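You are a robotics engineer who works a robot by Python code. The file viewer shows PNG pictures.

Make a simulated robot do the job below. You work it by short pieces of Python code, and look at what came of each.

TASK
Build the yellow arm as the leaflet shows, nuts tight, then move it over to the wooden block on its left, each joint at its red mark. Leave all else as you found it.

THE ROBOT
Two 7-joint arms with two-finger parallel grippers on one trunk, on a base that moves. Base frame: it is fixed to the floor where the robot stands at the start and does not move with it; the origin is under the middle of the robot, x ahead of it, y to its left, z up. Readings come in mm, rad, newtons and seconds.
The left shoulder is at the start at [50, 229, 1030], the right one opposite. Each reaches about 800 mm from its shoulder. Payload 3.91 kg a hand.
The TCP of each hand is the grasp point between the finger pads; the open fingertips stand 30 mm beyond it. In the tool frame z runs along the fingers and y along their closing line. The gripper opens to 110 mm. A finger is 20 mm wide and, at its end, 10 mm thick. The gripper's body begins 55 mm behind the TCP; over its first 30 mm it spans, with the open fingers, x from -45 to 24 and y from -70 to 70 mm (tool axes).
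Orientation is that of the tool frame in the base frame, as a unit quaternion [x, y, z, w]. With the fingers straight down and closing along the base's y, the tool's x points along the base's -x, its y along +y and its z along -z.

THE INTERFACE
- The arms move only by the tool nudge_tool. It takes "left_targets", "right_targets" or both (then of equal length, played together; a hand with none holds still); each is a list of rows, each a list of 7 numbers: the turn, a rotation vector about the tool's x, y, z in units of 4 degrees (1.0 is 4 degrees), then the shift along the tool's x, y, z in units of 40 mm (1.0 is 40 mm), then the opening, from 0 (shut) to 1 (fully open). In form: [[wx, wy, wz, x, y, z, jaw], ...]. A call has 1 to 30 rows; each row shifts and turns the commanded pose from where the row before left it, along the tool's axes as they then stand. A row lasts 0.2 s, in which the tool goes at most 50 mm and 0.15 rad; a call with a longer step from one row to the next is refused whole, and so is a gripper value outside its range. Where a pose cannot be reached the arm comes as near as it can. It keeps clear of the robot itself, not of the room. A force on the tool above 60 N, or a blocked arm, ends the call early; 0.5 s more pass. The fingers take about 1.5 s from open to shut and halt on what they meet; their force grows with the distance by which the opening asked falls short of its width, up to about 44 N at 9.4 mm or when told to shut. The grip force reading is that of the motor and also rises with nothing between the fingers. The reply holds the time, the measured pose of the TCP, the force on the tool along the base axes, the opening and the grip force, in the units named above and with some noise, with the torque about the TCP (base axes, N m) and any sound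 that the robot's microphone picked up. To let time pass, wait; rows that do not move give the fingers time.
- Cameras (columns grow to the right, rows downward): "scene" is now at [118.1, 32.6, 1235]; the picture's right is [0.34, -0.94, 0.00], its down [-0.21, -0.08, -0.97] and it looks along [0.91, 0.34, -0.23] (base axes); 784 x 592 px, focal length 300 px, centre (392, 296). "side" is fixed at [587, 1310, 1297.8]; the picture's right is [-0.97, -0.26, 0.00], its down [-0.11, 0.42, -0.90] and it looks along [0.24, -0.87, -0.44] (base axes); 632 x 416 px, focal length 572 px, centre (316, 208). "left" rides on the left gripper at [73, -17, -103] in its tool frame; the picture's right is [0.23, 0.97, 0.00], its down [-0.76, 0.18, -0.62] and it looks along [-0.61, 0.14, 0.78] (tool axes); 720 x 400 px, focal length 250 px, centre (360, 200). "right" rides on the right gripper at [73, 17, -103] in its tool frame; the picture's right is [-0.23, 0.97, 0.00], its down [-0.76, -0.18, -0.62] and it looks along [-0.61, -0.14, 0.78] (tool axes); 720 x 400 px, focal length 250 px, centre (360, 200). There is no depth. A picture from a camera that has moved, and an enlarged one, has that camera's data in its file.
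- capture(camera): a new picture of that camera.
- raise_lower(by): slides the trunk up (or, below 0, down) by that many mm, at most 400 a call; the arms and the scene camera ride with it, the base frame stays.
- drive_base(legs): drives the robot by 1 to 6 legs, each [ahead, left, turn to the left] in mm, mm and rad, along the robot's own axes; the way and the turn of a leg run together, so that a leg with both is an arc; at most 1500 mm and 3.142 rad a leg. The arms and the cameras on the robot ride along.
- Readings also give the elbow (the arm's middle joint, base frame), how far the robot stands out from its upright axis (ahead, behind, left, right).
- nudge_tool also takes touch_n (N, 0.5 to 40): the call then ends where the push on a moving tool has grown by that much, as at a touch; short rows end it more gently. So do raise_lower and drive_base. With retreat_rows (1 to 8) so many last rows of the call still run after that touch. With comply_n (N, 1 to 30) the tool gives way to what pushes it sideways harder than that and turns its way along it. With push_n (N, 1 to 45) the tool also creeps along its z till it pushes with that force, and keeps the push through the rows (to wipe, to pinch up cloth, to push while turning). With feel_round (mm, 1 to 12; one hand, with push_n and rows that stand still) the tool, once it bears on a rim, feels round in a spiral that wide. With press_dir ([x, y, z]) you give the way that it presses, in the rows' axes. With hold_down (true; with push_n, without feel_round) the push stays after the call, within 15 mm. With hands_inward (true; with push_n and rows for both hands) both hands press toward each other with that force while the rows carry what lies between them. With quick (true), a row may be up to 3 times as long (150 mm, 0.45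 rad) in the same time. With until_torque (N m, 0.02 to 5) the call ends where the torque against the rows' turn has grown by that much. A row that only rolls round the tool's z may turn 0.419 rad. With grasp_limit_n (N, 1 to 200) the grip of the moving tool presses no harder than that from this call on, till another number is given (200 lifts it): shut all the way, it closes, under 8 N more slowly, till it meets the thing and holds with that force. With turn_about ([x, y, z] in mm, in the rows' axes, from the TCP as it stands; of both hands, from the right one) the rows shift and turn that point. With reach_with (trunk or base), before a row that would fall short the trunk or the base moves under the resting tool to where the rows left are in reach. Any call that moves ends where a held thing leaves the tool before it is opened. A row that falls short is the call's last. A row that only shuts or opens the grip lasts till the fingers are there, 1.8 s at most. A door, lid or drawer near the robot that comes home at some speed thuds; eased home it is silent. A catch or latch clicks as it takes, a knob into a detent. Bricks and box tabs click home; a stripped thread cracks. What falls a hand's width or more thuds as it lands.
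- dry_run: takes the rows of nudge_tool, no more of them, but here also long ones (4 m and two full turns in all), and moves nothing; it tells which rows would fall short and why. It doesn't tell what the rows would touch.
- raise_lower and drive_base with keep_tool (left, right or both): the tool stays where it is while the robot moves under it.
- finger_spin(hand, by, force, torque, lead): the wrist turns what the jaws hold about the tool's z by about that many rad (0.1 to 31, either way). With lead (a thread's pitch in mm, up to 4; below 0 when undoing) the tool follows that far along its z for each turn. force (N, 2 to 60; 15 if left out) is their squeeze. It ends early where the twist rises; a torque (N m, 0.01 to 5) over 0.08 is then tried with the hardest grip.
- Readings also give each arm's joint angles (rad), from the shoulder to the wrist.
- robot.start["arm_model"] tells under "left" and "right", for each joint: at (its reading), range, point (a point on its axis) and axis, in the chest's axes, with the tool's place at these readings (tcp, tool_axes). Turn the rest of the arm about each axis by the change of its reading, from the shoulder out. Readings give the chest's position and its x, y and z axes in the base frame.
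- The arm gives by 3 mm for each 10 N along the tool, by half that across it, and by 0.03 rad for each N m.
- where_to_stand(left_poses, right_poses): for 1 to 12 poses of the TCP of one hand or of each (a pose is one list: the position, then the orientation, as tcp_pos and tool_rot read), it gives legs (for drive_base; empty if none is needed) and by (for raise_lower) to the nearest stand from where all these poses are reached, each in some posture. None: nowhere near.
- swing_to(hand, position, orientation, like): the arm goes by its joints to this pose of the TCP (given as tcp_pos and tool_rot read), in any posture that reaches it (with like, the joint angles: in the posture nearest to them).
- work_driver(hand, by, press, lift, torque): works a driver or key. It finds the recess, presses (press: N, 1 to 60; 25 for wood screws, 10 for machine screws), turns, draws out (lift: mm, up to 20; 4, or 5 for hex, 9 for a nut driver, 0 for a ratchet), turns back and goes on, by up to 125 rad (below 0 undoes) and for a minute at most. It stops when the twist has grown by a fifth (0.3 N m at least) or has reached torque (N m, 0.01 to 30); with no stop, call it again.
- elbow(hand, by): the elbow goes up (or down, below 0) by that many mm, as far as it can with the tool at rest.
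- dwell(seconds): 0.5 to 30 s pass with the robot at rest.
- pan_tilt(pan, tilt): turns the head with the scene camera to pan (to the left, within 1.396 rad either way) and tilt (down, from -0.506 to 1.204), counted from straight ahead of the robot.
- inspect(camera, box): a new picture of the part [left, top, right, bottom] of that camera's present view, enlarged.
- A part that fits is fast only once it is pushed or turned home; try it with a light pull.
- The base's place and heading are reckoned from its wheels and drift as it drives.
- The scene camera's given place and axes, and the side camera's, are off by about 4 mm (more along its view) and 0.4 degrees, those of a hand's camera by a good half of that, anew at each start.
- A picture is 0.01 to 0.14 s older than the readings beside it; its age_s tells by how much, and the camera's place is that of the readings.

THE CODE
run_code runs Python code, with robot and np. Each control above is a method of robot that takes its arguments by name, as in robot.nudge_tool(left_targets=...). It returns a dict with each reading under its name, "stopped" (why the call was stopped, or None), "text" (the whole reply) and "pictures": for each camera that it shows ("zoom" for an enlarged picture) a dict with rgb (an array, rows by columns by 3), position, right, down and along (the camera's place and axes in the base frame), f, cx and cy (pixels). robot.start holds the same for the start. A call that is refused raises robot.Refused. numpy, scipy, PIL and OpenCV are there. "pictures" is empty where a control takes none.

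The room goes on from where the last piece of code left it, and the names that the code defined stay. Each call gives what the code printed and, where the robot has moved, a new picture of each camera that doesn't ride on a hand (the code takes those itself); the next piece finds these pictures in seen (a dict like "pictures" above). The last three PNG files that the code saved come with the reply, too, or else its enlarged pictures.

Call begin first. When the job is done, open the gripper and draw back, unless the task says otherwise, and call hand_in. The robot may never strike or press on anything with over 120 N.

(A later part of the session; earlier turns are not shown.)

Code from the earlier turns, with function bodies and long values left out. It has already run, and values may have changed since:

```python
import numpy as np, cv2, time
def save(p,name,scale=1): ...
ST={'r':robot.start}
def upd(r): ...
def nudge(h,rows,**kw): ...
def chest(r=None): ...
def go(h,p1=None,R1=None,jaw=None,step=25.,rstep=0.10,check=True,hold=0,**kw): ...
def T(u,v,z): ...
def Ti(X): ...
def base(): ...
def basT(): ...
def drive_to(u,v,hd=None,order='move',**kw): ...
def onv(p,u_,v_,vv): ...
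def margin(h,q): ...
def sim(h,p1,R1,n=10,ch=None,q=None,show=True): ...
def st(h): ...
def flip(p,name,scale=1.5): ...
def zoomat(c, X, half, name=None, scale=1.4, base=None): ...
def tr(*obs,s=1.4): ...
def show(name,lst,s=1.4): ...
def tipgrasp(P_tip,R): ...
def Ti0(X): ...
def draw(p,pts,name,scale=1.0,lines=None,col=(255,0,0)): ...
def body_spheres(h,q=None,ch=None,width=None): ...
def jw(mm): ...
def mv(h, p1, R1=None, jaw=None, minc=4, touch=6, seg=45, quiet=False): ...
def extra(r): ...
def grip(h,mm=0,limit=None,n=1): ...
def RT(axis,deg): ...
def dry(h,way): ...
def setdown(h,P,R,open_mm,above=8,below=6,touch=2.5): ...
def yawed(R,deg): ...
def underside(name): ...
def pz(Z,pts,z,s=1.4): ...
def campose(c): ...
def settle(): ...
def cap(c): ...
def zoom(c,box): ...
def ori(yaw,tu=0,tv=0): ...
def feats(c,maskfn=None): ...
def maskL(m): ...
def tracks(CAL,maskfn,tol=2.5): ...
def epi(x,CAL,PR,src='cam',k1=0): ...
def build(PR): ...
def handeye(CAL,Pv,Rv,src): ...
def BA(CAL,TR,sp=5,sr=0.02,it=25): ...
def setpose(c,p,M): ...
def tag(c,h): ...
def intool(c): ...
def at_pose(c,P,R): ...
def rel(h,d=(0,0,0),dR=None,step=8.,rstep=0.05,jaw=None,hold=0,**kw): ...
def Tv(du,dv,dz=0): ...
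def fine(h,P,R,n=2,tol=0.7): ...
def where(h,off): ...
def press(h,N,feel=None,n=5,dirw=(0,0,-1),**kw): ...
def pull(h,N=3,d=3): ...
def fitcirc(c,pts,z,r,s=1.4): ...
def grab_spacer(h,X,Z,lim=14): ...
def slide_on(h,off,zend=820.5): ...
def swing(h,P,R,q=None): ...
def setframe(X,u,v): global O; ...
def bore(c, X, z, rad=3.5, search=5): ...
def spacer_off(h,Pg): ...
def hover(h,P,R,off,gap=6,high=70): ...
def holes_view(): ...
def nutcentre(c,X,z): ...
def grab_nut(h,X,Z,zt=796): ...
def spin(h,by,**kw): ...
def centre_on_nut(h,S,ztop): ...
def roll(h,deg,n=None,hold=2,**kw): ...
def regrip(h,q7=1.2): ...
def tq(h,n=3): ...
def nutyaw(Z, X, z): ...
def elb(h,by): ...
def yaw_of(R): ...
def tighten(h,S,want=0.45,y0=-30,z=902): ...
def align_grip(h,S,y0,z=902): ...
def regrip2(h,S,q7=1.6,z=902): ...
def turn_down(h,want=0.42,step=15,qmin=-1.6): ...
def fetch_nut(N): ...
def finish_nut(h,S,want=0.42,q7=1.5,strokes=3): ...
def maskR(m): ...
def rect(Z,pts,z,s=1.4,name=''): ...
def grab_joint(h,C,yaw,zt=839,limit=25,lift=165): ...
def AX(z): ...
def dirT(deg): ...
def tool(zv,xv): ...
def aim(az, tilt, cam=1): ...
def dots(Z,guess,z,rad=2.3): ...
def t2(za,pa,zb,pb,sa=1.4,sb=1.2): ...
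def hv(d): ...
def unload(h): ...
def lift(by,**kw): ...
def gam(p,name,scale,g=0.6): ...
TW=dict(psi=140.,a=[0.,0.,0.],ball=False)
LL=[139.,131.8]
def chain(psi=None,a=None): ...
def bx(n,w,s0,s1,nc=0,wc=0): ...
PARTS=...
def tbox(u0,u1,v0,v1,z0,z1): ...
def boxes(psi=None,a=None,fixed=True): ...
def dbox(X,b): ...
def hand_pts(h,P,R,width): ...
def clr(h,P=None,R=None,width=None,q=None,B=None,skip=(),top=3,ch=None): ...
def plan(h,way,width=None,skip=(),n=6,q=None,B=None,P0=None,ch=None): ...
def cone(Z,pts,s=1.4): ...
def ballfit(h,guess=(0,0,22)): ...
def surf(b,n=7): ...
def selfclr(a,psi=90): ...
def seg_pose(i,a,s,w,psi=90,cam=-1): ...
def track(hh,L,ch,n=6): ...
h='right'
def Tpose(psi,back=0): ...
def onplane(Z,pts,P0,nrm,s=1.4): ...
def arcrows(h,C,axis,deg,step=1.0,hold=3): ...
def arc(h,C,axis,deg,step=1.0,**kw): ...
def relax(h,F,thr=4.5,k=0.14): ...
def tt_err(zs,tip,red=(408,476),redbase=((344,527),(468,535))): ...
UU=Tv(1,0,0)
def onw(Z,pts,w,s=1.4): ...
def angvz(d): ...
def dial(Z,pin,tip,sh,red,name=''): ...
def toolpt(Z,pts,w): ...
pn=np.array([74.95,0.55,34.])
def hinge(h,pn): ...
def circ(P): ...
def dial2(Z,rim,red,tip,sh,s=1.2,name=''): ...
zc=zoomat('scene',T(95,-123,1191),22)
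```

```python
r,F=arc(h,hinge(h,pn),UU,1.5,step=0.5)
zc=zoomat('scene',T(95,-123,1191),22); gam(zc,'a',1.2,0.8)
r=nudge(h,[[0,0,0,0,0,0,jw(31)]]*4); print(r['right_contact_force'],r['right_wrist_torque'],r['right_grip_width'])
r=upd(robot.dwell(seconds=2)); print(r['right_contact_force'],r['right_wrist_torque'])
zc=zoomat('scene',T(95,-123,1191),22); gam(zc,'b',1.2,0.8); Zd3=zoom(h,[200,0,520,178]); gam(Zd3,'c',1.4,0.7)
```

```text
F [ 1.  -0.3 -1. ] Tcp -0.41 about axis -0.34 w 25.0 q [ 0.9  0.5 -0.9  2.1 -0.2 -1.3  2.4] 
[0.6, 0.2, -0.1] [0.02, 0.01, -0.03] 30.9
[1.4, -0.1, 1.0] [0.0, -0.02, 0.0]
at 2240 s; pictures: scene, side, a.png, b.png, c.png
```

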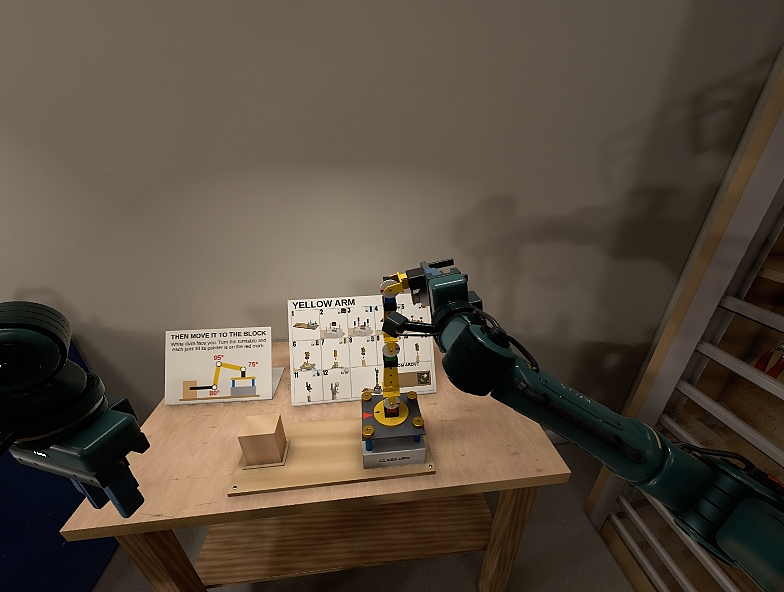

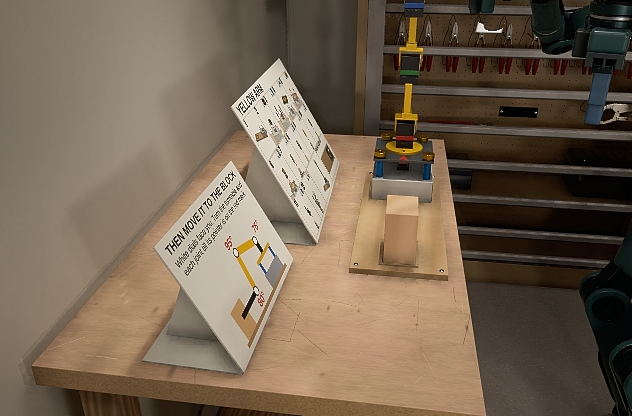

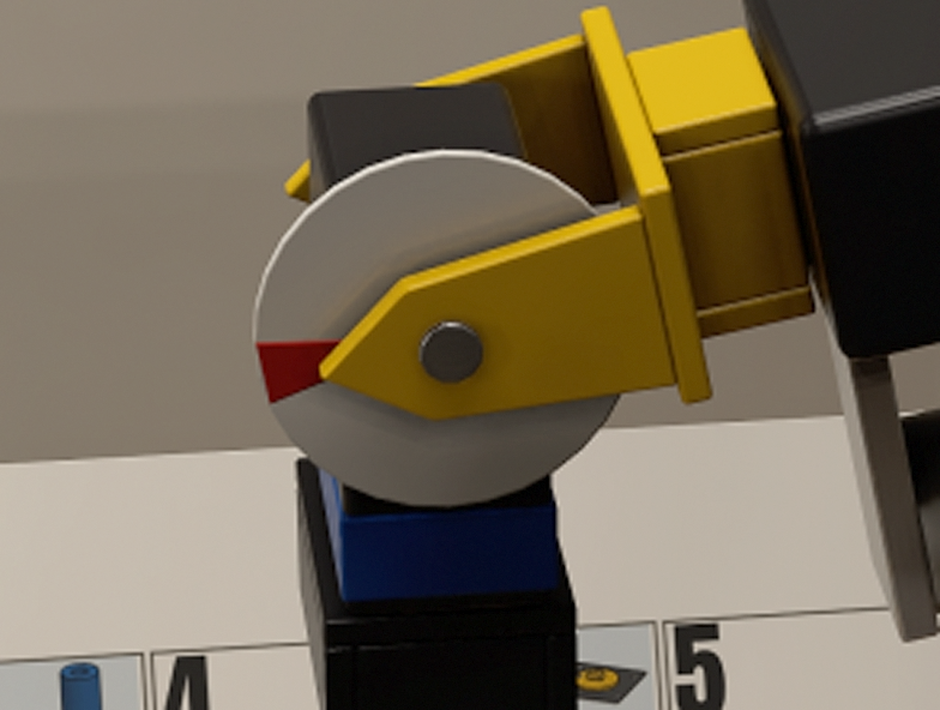

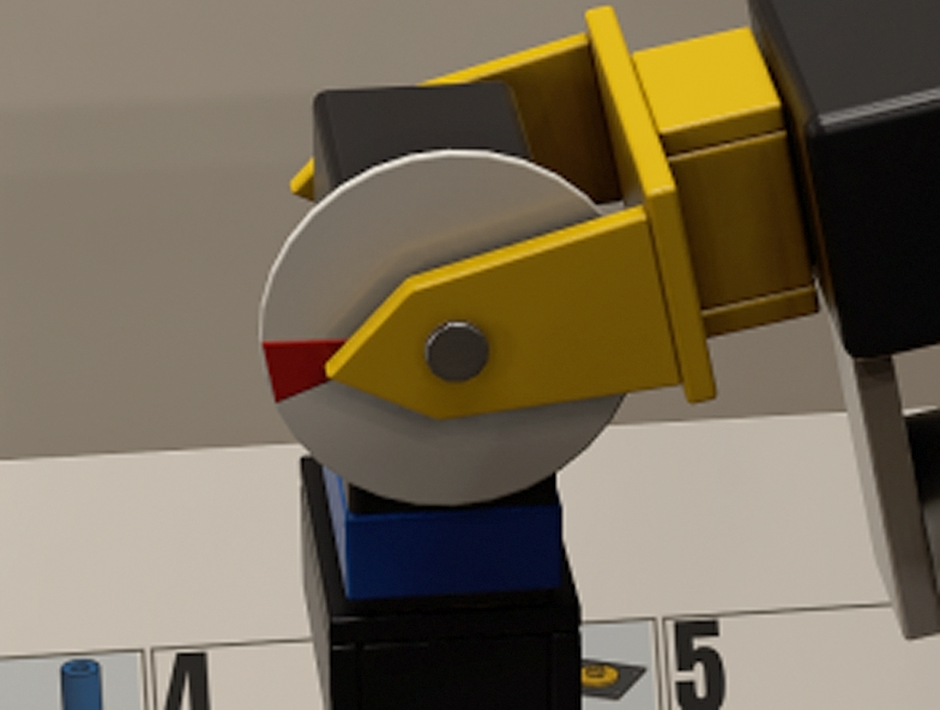

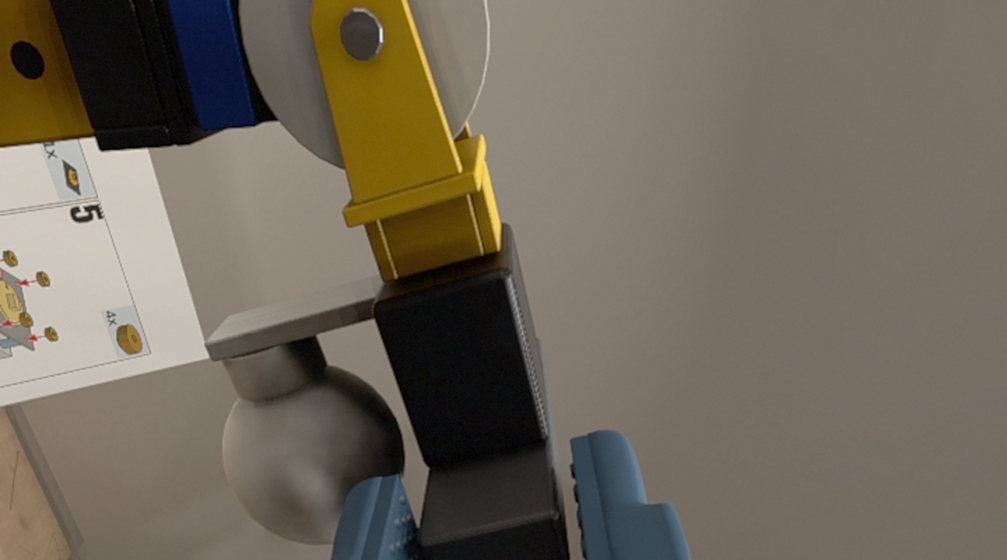

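```python
dial2(zc,[(260,330),(310,213),(450,154),(585,203),(455,505),(300,437),(580,460)],[(263,342),(277,403)],(328,374),[(644,211),(678,385)],name='blue')
TW['a']=[0.6,0,-80]; LL[0]=140.5; LL[1]=132.0
nudge(h,[[0,0,0,0,0,0,jw(46)]]*3)
r=rel(h,Tv(-50,0,0),step=10,touch_n=3); assert not r['stopped']
A0=TW['a']
way=[seg_pose(2,A0,62,107),seg_pose(2,A0,62,22)]
q=plan(h,way,width=42); xs=np.linspace(0,101,6)
for x0,x in zip(xs[:-1],xs[1:]):
    q=plan(h,[seg_pose(2,[0.6,x,-80],62,22)],width=23,q=q,P0=seg_pose(2,[0.6,x0,-80],62,22),B=boxes(90,[0.6,x,-80]),skip=list(PARTS[3])+list(PARTS[2])+['ball'],n=3)
print(dry(h,way+[seg_pose(2,[0.6,x,-80],62,22) for x in xs[1:]])); st('left')
```

```text
blue centre [-121.9 1191. ] r 18.0 mark -79.0 pointer -78.6 to go -0.4
[  12. -123. 1120.] q [ 1.11  0.48 -1.48  2.06 -0.42 -1.54  1.48] err 0.0 margin 0.28 near (34.1, 'bar', 'finger') signs 378
[  97. -123. 1120.] q [ 1.17  0.43 -1.44  1.76 -0.36 -1.3   1.53] err 0.0 margin 0.5 near (9.0, 'link2', 'finger') signs 305
[  97. -102. 1116.] q [ 1.25  0.37 -1.55  1.71 -0.32 -1.35  1.26] err 0.0 margin 0.66 near (27.7, 'gdial', 'finger') signs 298
[  97.  -83. 1105.] q [ 1.32  0.31 -1.67  1.66 -0.28 -1.38  1.  ] err 0.0 margin 0.62 near (26.3, 'gdial', 'finger') signs 288
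[  97.  -69. 1088.] q [ 1.37  0.24 -1.79  1.6  -0.25 -1.41  0.76] err 0.0 margin 0.6 near (27.2, 'gdial', 'finger') signs 276
[  97.  -62. 1068.] q [ 1.42  0.19 -1.91  1.55 -0.21 -1.42  0.52] err 0.0 margin 0.58 near (26.3, 'gdial', 'finger') signs 264
[  97.  -63. 1046.] q [ 1.45  0.14 -2.03  1.51 -0.17 -1.43  0.28] err 0.0 margin 0.54 near (27.5, 'gdial', 'finger') signs 253
every row is in reach
left T [-145.34  214.82 1079.1 ] x [-0.941, 0.339, 0.0] z [0.001, 0.004, -1.0] F [-0.7 -0.3  0.2] w 30.1 f 0.0 q [ 1.46  1.22 -1.3   2.17  1.63 -1.73  0.61] cz 1230.4
at 2243 s; pictures: scene, side
```

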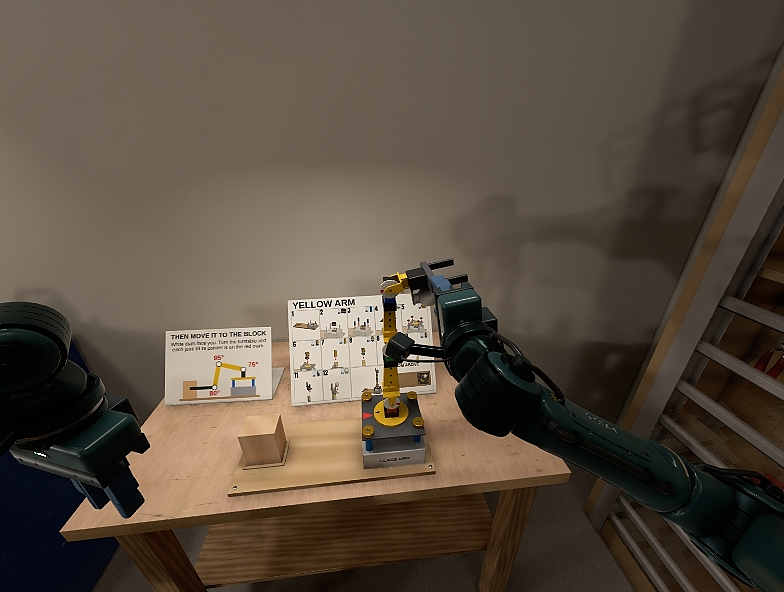

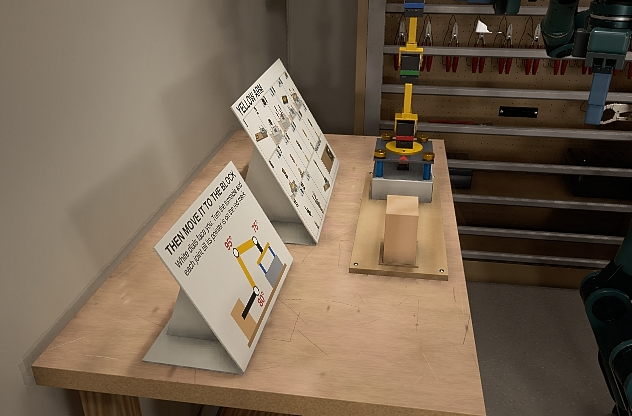

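```python
r=go(h,*way[0],jaw=jw(44)); assert not r['stopped']
r=go(h,*way[1],step=10,touch_n=3); assert not r['stopped']; settle(); st(h)
Zd3=zoom(h,[200,0,520,178]); gam(Zd3,'b',1.4,0.7)
```

```text
right T [  98.28 -119.87 1120.8 ] x [0.001, -0.01, -1.0] z [1.0, 0.0, 0.001] F [ 0.1  0.7 -1.1] w 43.8 f 0.1 q [ 1.18  0.43 -1.44  1.76 -0.34 -1.3   1.52] cz 1223.8
at 2250 s; pictures: scene, side, b.png
```

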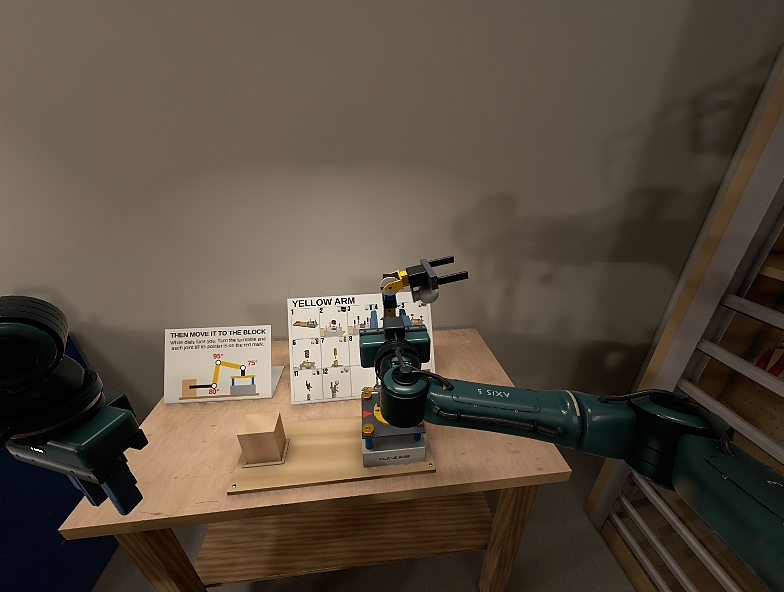

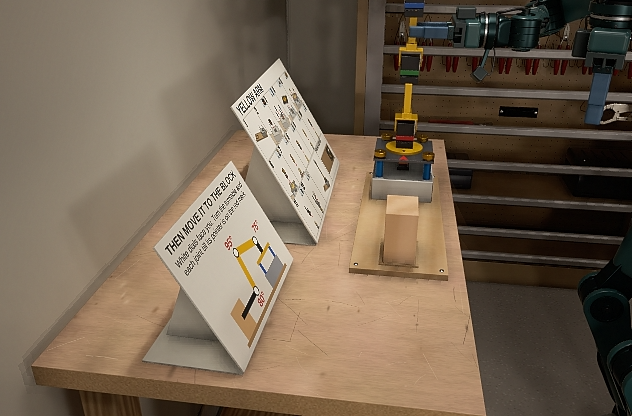

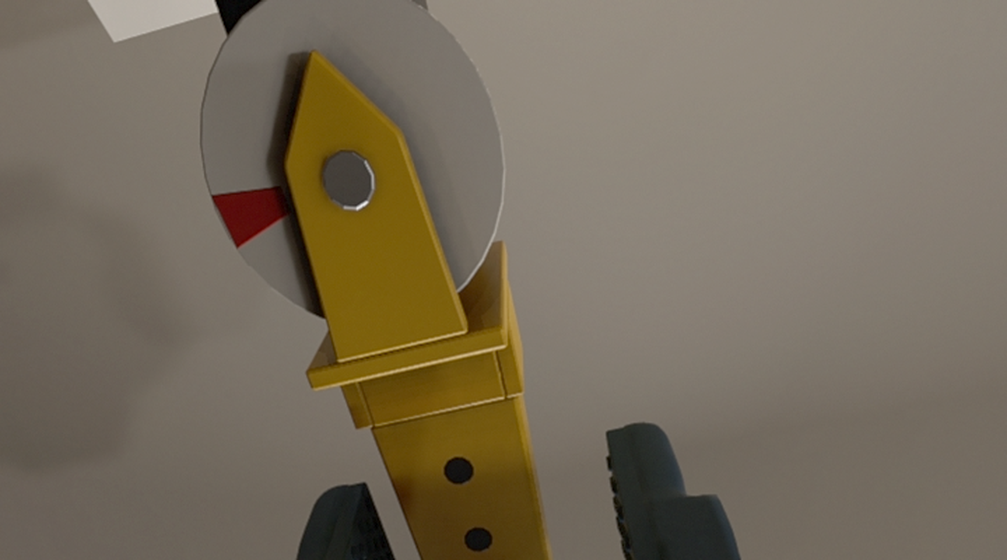

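```python
e=toolpt(Zd3,[(458,470),(478,539)],7); pn=toolpt(Zd3,[(348,180)],24.2)[0]; print(e,pn)
print(dial2(Zd3,[(201,135),(228,37),(430,10),(503,170),(480,262),(320,315),(240,248)],[(212,196),(237,247)],(314,50),[(338,361),(466,331)],s=1.4,name='green'))
dy=e[1,1]
if abs(dy)>0.5: rel(h,Zd3['R'].apply([0,dy,0]),hold=2)
grip(h,0,8); settle(); r=ST['r']; print(r['right_contact_force'],r['right_wrist_torque'])
grip(h,0,200); settle(); r=ST['r']; print(r['right_contact_force'],r['right_wrist_torque'])
Zd3=zoom(h,[200,0,520,178]); gam(Zd3,'b',1.4,0.7)
```

```text
[[15.31 -2.57 14.84]
 [ 1.64 -2.6  14.86]] [61.08 -2.25 -2.42]
green centre [-123.2 1059.2] r 17.4 mark 96.0 pointer -0.1 to go 96.1
96.14882866236337
grip 23.1 6.4 F [-0.1, 0.2, 0.2] None
[-0.3, 0.0, 0.0] [0.05, 0.01, 0.01]
grip 22.5 40.7 F [0.0, 0.2, 0.2] None
[0.4, -0.3, -1.0] [-0.02, -0.01, -0.01]
at 2255 s; pictures: scene, side, b.png
```

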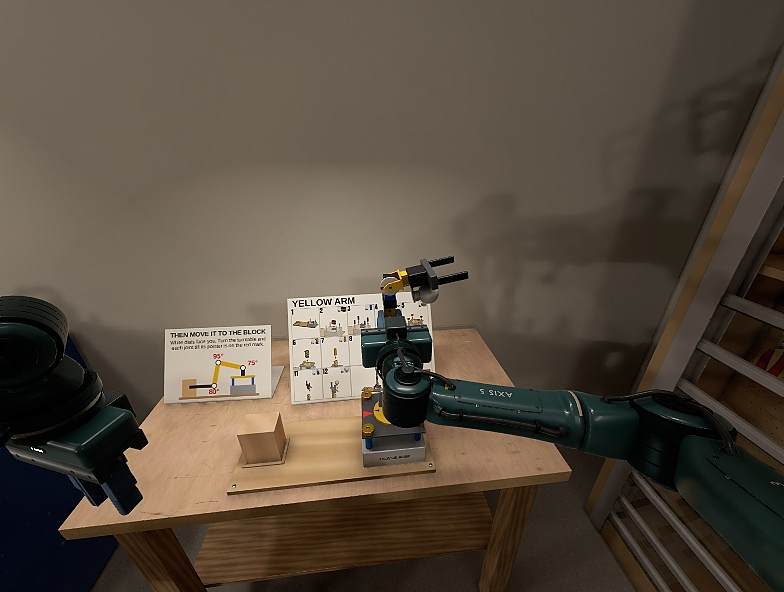

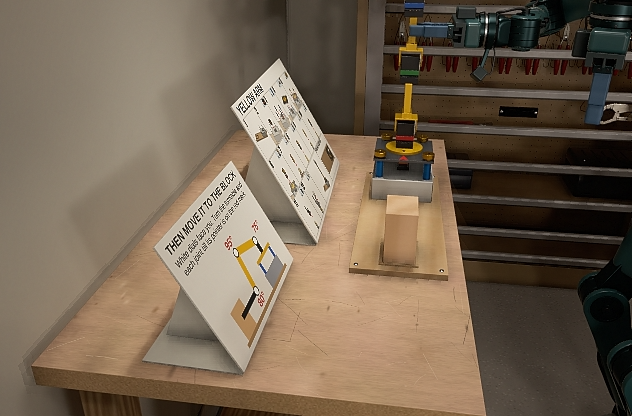

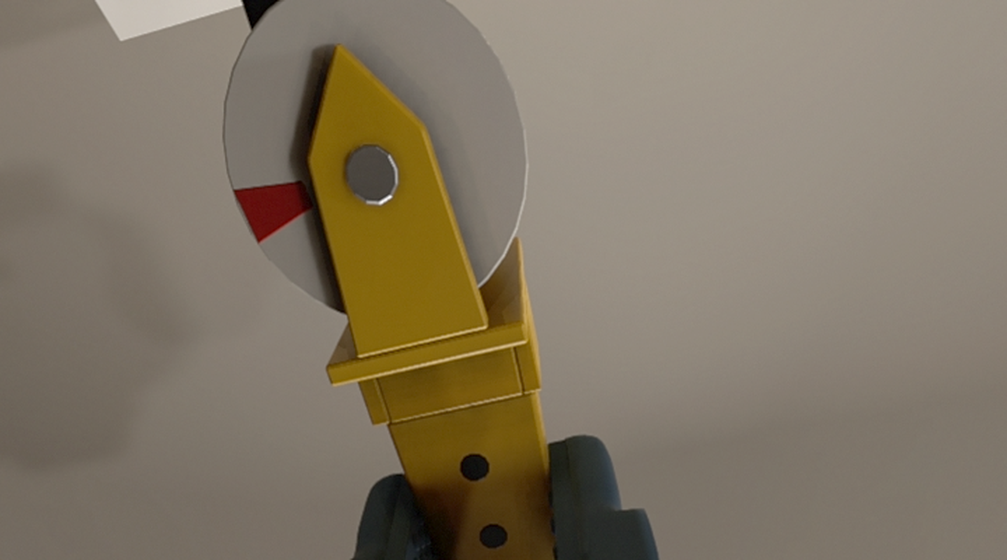

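```python
pn=toolpt(Zd3,[(372,175)],24.2)[0]; print(pn, Ti(hinge(h,pn)))
for dg in [-6]*16:
    r,F=arc(h,hinge(h,pn),UU,dg); assert not r['stopped'] and np.linalg.norm(F)<20 and np.linalg.norm(r['right_wrist_torque'])<1.6
    relax(h,F)
st(h); print(Ti(hinge(h,pn)))
Zd3=zoom(h,[200,0,520,178]); gam(Zd3,'b',1.4,0.7)
```

```text
[60.94  0.52 -2.39] [  95.25 -123.84 1059.09]
F [ 1.  -0.1  0.2] Tcp 0.29 about axis 0.3 w 22.5 q [ 1.2  0.4 -1.5  1.8 -0.3 -1.3  1.4] 
F [0.5 0.3 0. ] Tcp 0.27 about axis 0.25 w 22.5 q [ 1.2  0.4 -1.5  1.7 -0.3 -1.3  1.4] 
F [0.4 0.9 2.1] Tcp 0.26 about axis 0.25 w 22.5 q [ 1.3  0.4 -1.5  1.7 -0.3 -1.3  1.3] 
F [-0.6 -0.4 -0.6] Tcp 0.15 about axis 0.15 w 22.5 q [ 1.3  0.4 -1.6  1.7 -0.3 -1.4  1.2] 
F [ 2.3 -0.1  2.1] Tcp 0.2 about axis 0.27 w 22.5 q [ 1.3  0.3 -1.6  1.7 -0.3 -1.4  1.1] 
F [0.  0.4 0.1] Tcp 0.19 about axis 0.17 w 22.5 q [ 1.3  0.3 -1.6  1.7 -0.3 -1.4  1.1] 
F [-0.1  0.4  2.7] Tcp 0.07 about axis 0.17 w 22.5 q [ 1.3  0.3 -1.7  1.7 -0.3 -1.4  1. ] 
F [0.2 0.8 2.8] Tcp 0.09 about axis 0.18 w 22.5 q [ 1.4  0.3 -1.7  1.6 -0.3 -1.4  0.9] 
F [-0.1  0.   2.6] Tcp -0.03 about axis 0.09 w 22.5 q [ 1.4  0.3 -1.7  1.6 -0.2 -1.4  0.8] 
F [-0.3  0.6  3.1] Tcp -0.01 about axis 0.14 w 22.5 q [ 1.4  0.2 -1.8  1.6 -0.2 -1.4  0.8] 
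F [ 0.1 -0.4  2.6] Tcp -0.1 about axis 0.05 w 22.5 q [ 1.4  0.2 -1.8  1.6 -0.2 -1.4  0.7] 
F [ 0.1 -0.2  3.2] Tcp -0.07 about axis 0.12 w 22.5 q [ 1.4  0.2 -1.8  1.6 -0.2 -1.4  0.6] 
F [-0.  -0.4  4.4] Tcp -0.1 about axis 0.17 w 22.5 q [ 1.4  0.2 -1.9  1.6 -0.2 -1.4  0.5] 
F [ 1.8 -0.5  4.2] Tcp -0.11 about axis 0.15 w 22.5 q [ 1.4  0.2 -1.9  1.6 -0.2 -1.4  0.5] 
   relaxed [0.9 0.1 3.1]
F [-0.1 -0.4  3.4] Tcp -0.1 about axis 0.1 w 22.5 q [ 1.5  0.2 -2.   1.5 -0.2 -1.4  0.4] 
F [-0.  -0.4  4.7] Tcp -0.2 about axis 0.08 w 22.5 q [ 1.5  0.2 -2.   1.5 -0.2 -1.4  0.3] 
   relaxed [ 1.  -0.3  2. ]
right T [  97.53  -60.38 1052.3 ] x [0.003, -0.993, 0.118] z [1.0, 0.003, 0.001] F [ 1.  -0.2  2. ] w 22.5 f 40.7 q [ 1.46  0.15 -2.    1.53 -0.17 -1.44  0.33] cz 1226.1
[  95.52 -121.13 1059.13]
at 2287 s; pictures: scene, side, b.png
```

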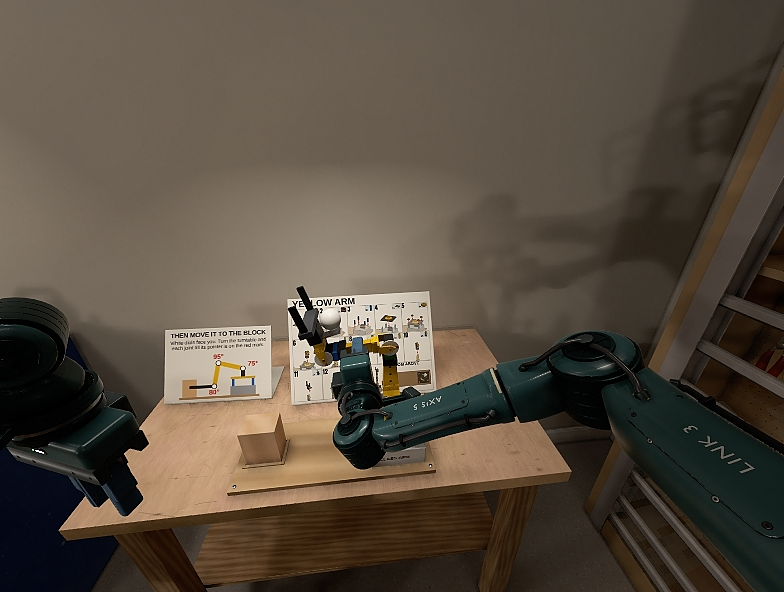

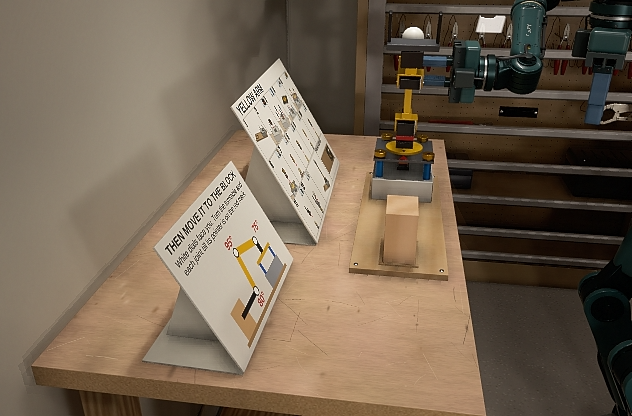

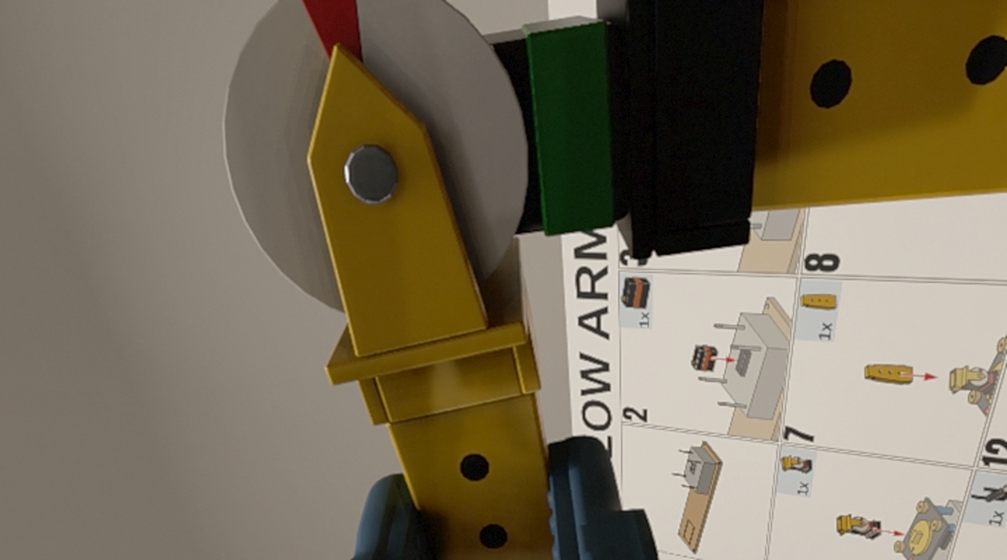

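```python
r,F=arc(h,hinge(h,pn),UU,-3); r,F=arc(h,hinge(h,pn),UU,-3)
Za=zoom(h,[200,0,520,178])
r=nudge(h,[[0,0,0,0,0,0,jw(29)]]*4); r=upd(robot.dwell(seconds=3)); print(r['right_contact_force'],r['right_wrist_torque'])
Zd3=zoom(h,[200,0,520,178]); gam(Zd3,'b',1.4,0.7)
```

```text
F [-0.1  0.1  3. ] Tcp -0.1 about axis 0.08 w 22.5 q [ 1.5  0.1 -2.   1.5 -0.2 -1.4  0.3] 
F [1.8 1.7 3.5] Tcp 0.28 about axis 0.51 w 22.5 q [ 1.5  0.1 -2.   1.5 -0.2 -1.4  0.3] 
[0.4, 0.1, 0.3] [0.02, -0.02, 0.01]
at 2295 s; pictures: scene, side, b.png
```

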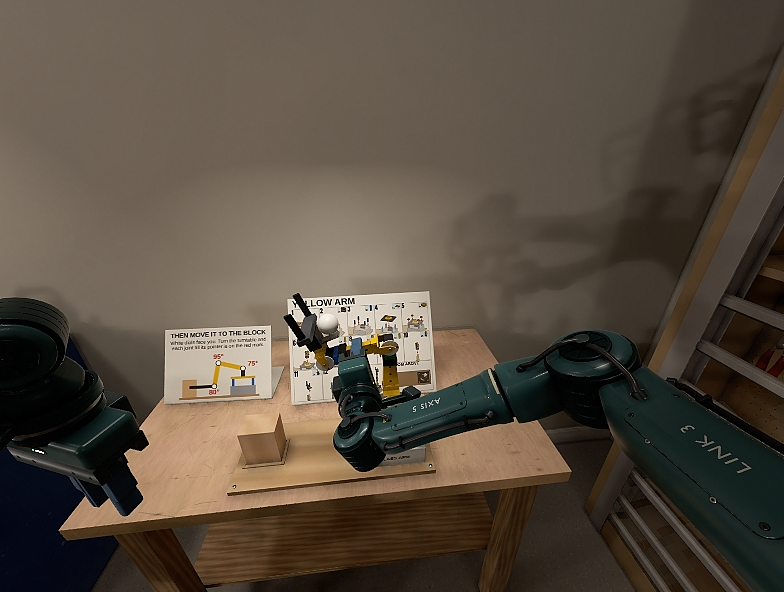

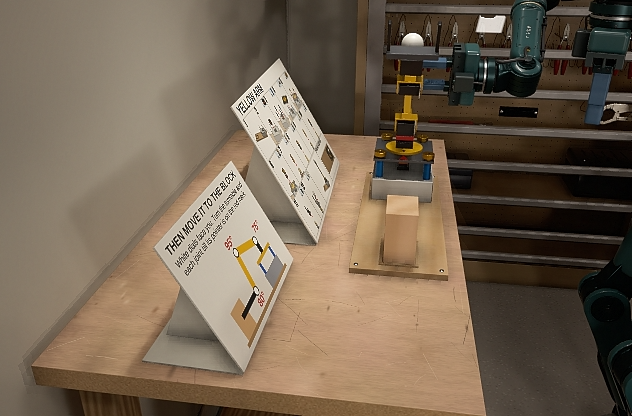

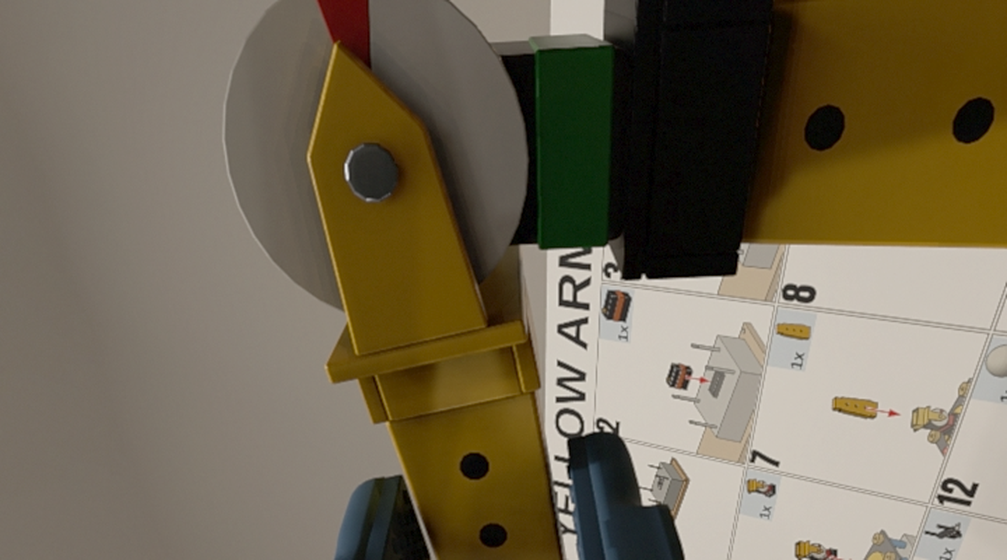

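```python
d1=onw(Zd3,[(973,120),(824,127)],7); d2=onw(Zd3,[(474,466),(493,535)],7); pgz=onw(Zd3,[(372,172)],24.2)[0]
print('link1',angvz(pgz-d1[0]),'link2',angvz(d2[1]-pgz),pgz)
nudge(h,[[0,0,0,0,0,0,jw(46)]]*3)
r=rel(h,Tv(-80,0,0),step=10,touch_n=3); assert not r['stopped']
TW['a']=[1.5,100,-80]
way=[(T(0,-70,1030),aim(0,70,-1))]; plan(h,way)
r=go(h,*way[0],jaw=jw(100),hold=2); settle(); Zf=cap(h); save(Zf,'a',1.4)
Zf1=zoomat(h,T(95,10,1060),110); gam(Zf1,'b',1.4,0.75)
```

```text
link1 1.3420953673339522 link2 101.26681229333965 [  95.25 -120.67 1059.75]
[  -0.  -70. 1030.] q [ 0.96  0.29 -1.41  1.92 -0.22 -1.58  1.4 ] err 0.0 margin 0.29 near (54.3, 'gyoke', 'finger') signs 323
at 2304 s; pictures: scene, side, a.png, b.png
```

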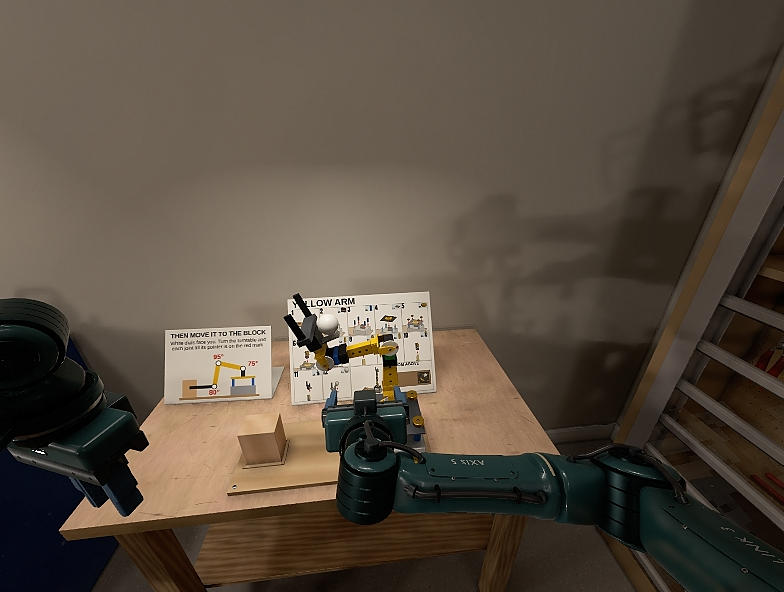

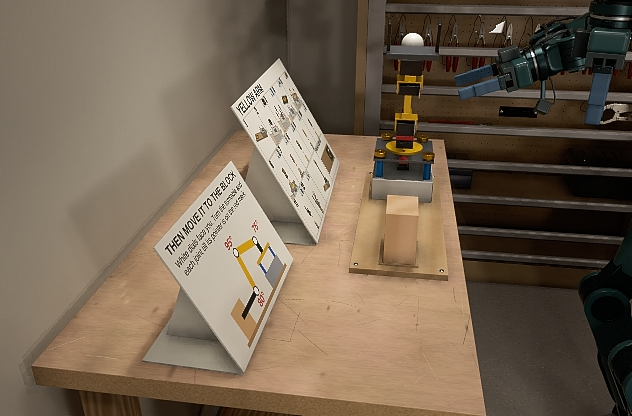

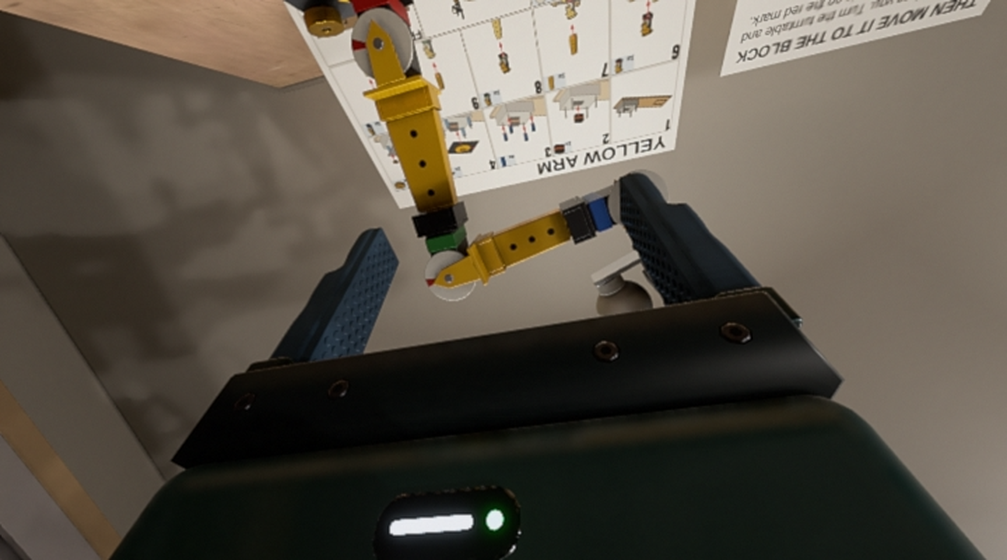

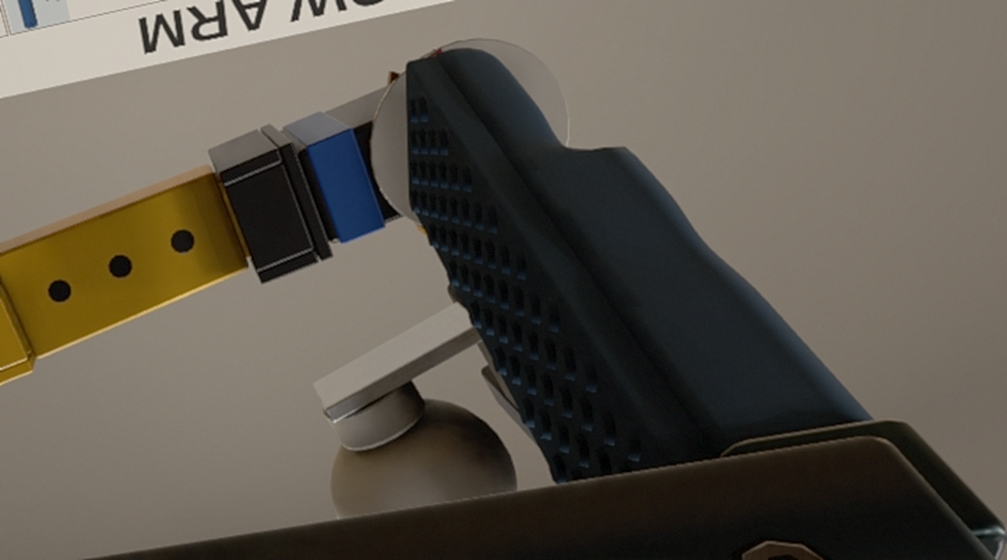

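```python
print(onw(Zf,[(377,44),(448,279)],24.2), onw(Zf1,[(59,290),(120,266),(182,241)],7))
HZ=918.6; LL[0]=140.6; LL[1]=131.5
PARTS[3].update(hub=bx(12.3,19,37.5,70),bar=bx(12.8,45,69.8,80.3),fingA=bx(7,3,80.3,141,wc=40.5),fingB=bx(7,3,80.3,141,wc=-40.5))
w=[(selfclr([r_,100,-80]),r_) for r_ in range(40,79,1)]
print(min((x['block'],r_) for x,r_ in w),min((x['board'],r_) for x,r_ in w))
lift(-60)
wayL=[(T(-60,190,990),aim(0,25,-1)),(T(-10,150,935),aim(0,45,-1))]
plan('left',wayL,width=105); print(dry('left',wayL))
A0=TW['a']; way=[seg_pose(1,A0,66,107),seg_pose(1,A0,66,23)]
q=plan(h,way,width=50); xs=np.linspace(1.5,75,6)
for x0,x in zip(xs[:-1],xs[1:]):
    q=plan(h,[seg_pose(1,[x,100,-80],66,23)],width=30,q=q,P0=seg_pose(1,[x0,100,-80],66,23),B=boxes(90,[x,100,-80]),skip=list(PARTS[1]),n=3)
print(dry(h,way+[seg_pose(1,[x,100,-80],66,23) for x in xs[1:]]))
print(clr(h,*seg_pose(1,[75,100,-80],66,23),50,B=boxes(90,[75,100,-80]),top=6))
```

```text
[[  95.25 -124.5   919.57]
 [  95.25 -120.97 1059.54]] [[ 112.45  -74.95 1049.94]
 [ 112.45  -61.41 1047.31]
 [ 112.45  -47.94 1044.58]]
((6.9, 'fingA'), 61) ((11.9, 'fingA'), 78)
chest 1167.6 None
[-60. 190. 990.] q [ 1.35  1.14 -1.34  2.18  1.14 -1.42  1.04] err 0.0 margin 0.33 near (165.0, 'bar', 'body') signs 377
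[-10. 150. 935.] q [ 1.16  1.   -1.44  2.14  0.51 -1.22  1.3 ] err 0.0 margin 0.33 near (92.7, 'block', 'finger') signs 303
every row is in reach
[  12. -123.  985.] q [ 0.96  0.47 -1.53  1.95 -0.6  -1.47  1.57] err 0.0 margin 0.43 near (65.0, 'gbody', 'finger') signs 309
[  96. -123.  985.] q [ 1.04  0.41 -1.48  1.65 -0.53 -1.25  1.64] err 0.0 margin 0.57 near (8.5, 'link1', 'finger') signs 237
[  96. -107.  982.] q [ 1.09  0.36 -1.56  1.62 -0.5  -1.29  1.43] err 0.0 margin 0.72 near (32.4, 'reddial', 'finger') signs 228
[ 96. -91. 975.] q [ 1.14  0.31 -1.64  1.57 -0.47 -1.32  1.23] err 0.0 margin 0.69 near (31.2, 'reddial', 'finger') signs 218
[ 96. -78. 965.] q [ 1.17  0.25 -1.71  1.52 -0.44 -1.35  1.03] err 0.0 margin 0.65 near (29.1, 'base', 'body') signs 208
[ 96. -68. 951.] q [ 1.2   0.2  -1.79  1.46 -0.41 -1.37  0.85] err 0.0 margin 0.6 near (15.5, 'base', 'body') signs 196
[ 96. -61. 936.] q [ 1.22  0.16 -1.88  1.41 -0.39 -1.38  0.66] err 0.0 margin 0.56 near (12.5, 'base', 'body') signs 186
every row is in reach
[(8.5, 'link1', 'finger'), (12.5, 'base', 'body'), (22.0, 'redsock', 'finger'), (23.6, 'gbody', 'finger'), (32.6, 'redyoke', 'finger'), (35.7, 'reddial', 'finger')]
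at 2305 s; pictures: scene, side
```

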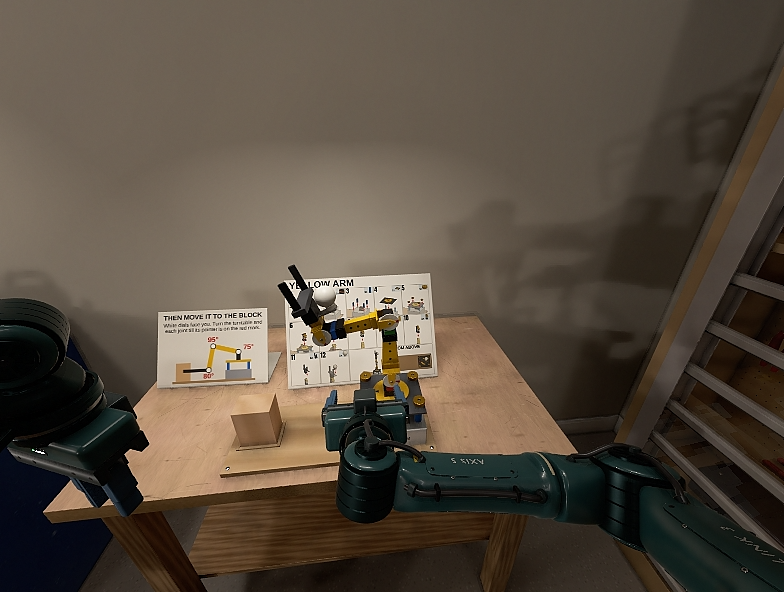

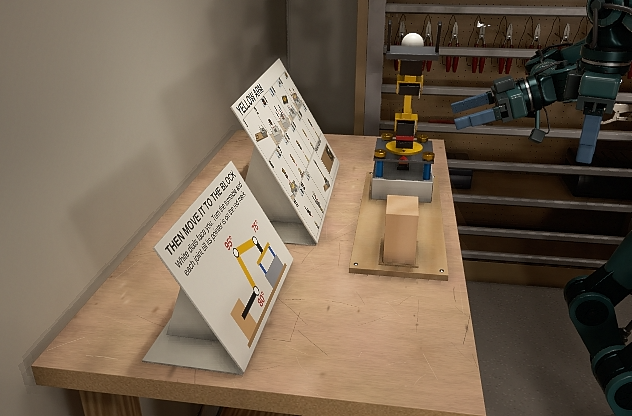

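```python
blk=tbox(91.6,144.5,131.4,206.2,760,871.4); tb=tbox(-20,600,-520,520,700,778); bs=tbox(55,184,-195,-55,760,881)
w=[(selfclr([r_,100,-80]),r_) for r_ in range(40,79,1)]; print(min((x['block'],r_) for x,r_ in w))
r=go(h,*way[0],jaw=jw(50)); assert not r['stopped']
for P,R in wayL:
    r=go('left',P,R,jaw=1.0); assert not r['stopped']
r=go(h,*way[1],step=10,touch_n=3); assert not r['stopped']; settle(); st(h)
Zd3=zoom(h,[200,0,520,178]); gam(Zd3,'b',1.4,0.7); gam(cap('left'),'a',1.4,0.8)
```

```text
((7.6, 'bar'), 59)
right T [  97.3  -124.79  985.2 ] x [0.006, -0.023, -1.0] z [1.0, 0.002, 0.006] F [0.  0.2 0.2] w 50.0 f 0.1 q [ 1.03  0.41 -1.47  1.65 -0.54 -1.24  1.63] cz 1166.7
at 2314 s; pictures: scene, side, b.png, a.png
```

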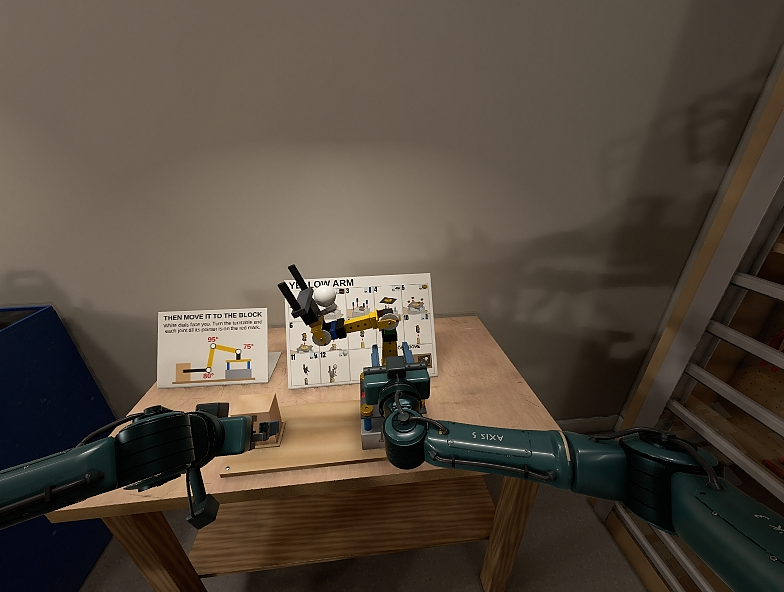

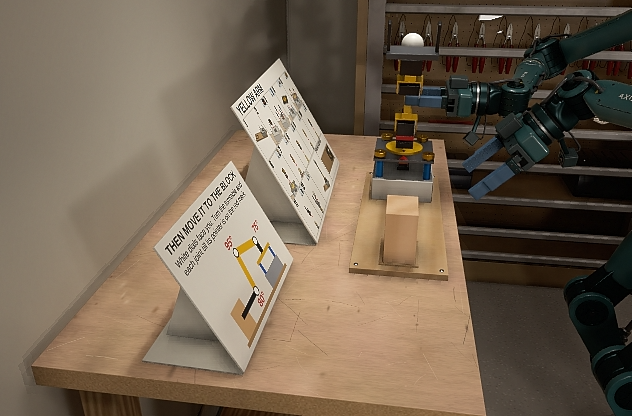

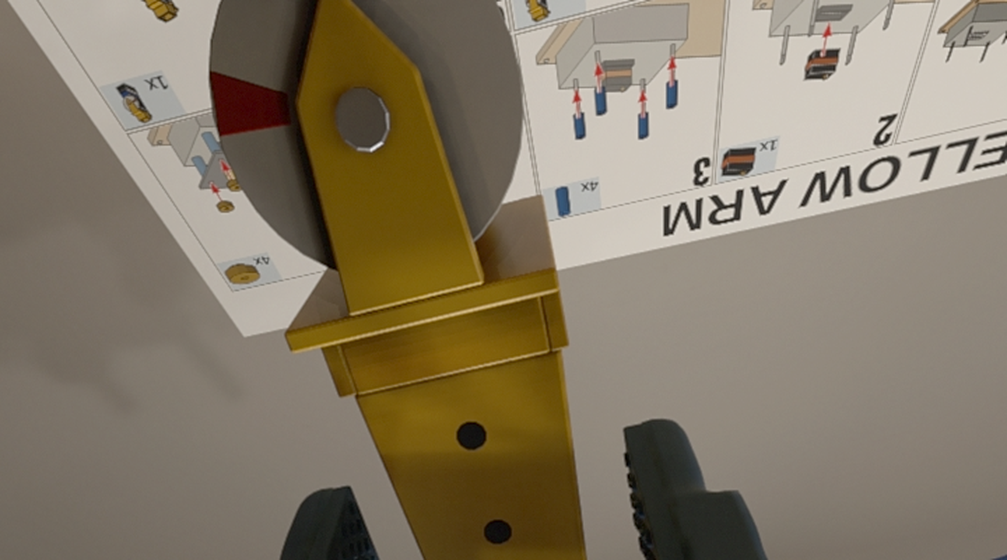

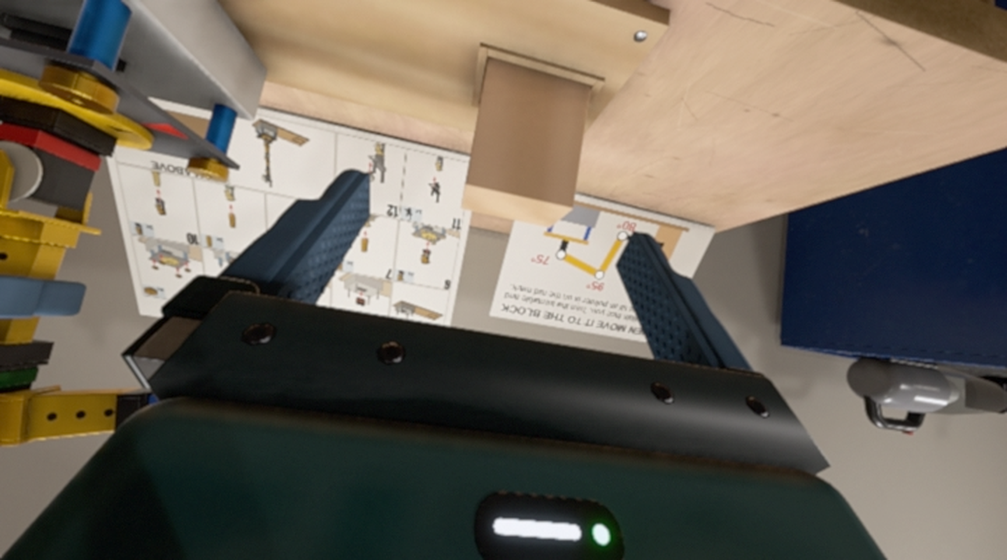

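```python
Z=zoom(h,[200,0,520,178])
print(Z.keys())
```

```text
dict_keys(['position', 'right', 'down', 'along', 'f', 'cx', 'cy', 'age_s', 'rgb', 'raw', 'tcp0', 'R0', 'hand', 'tcp', 'R'])
at 2314 s; pictures: 3016_zoom.png
```

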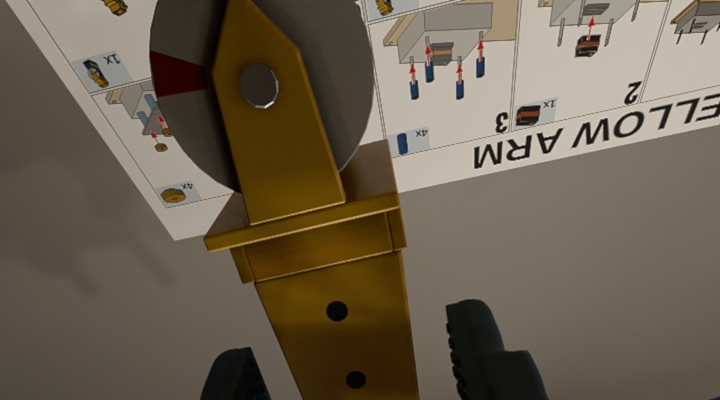

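```python
e=toolpt(Z,[(337*1.4,311*1.4),(355.5*1.4,379.5*1.4)],7); print(e)
pn0=toolpt(Z,[(258.5*1.4,85*1.4)],24.2)[0]; print(pn0)
st(h)
```

```text
[[20.43  1.06 15.5 ]
 [ 1.96  1.02 15.61]]
[66.18  1.11 -1.97]
right T [  97.3  -124.79  985.2 ] x [0.006, -0.023, -1.0] z [1.0, 0.002, 0.006] F [0.  0.2 0.2] w 50.0 f 0.1 q [ 1.03  0.41 -1.47  1.65 -0.54 -1.24  1.63] cz 1166.7
at 2314 s; pictures: none, as the robot has not moved
```

```python
rel(h,Z['R'].apply([0,1.0,0]))
grip(h,0,8); st(h)
```

```text
grip 30.9 8.6 F [0.3, -0.5, 0.0] None
right T [  97.   -122.14  984.5 ] x [0.004, -0.024, -1.0] z [1.0, 0.003, 0.004] F [ 0.3 -0.5  0. ] w 30.9 f 8.6 q [ 1.03  0.41 -1.47  1.65 -0.54 -1.24  1.63] cz 1166.7
at 2317 s; pictures: scene, side
```

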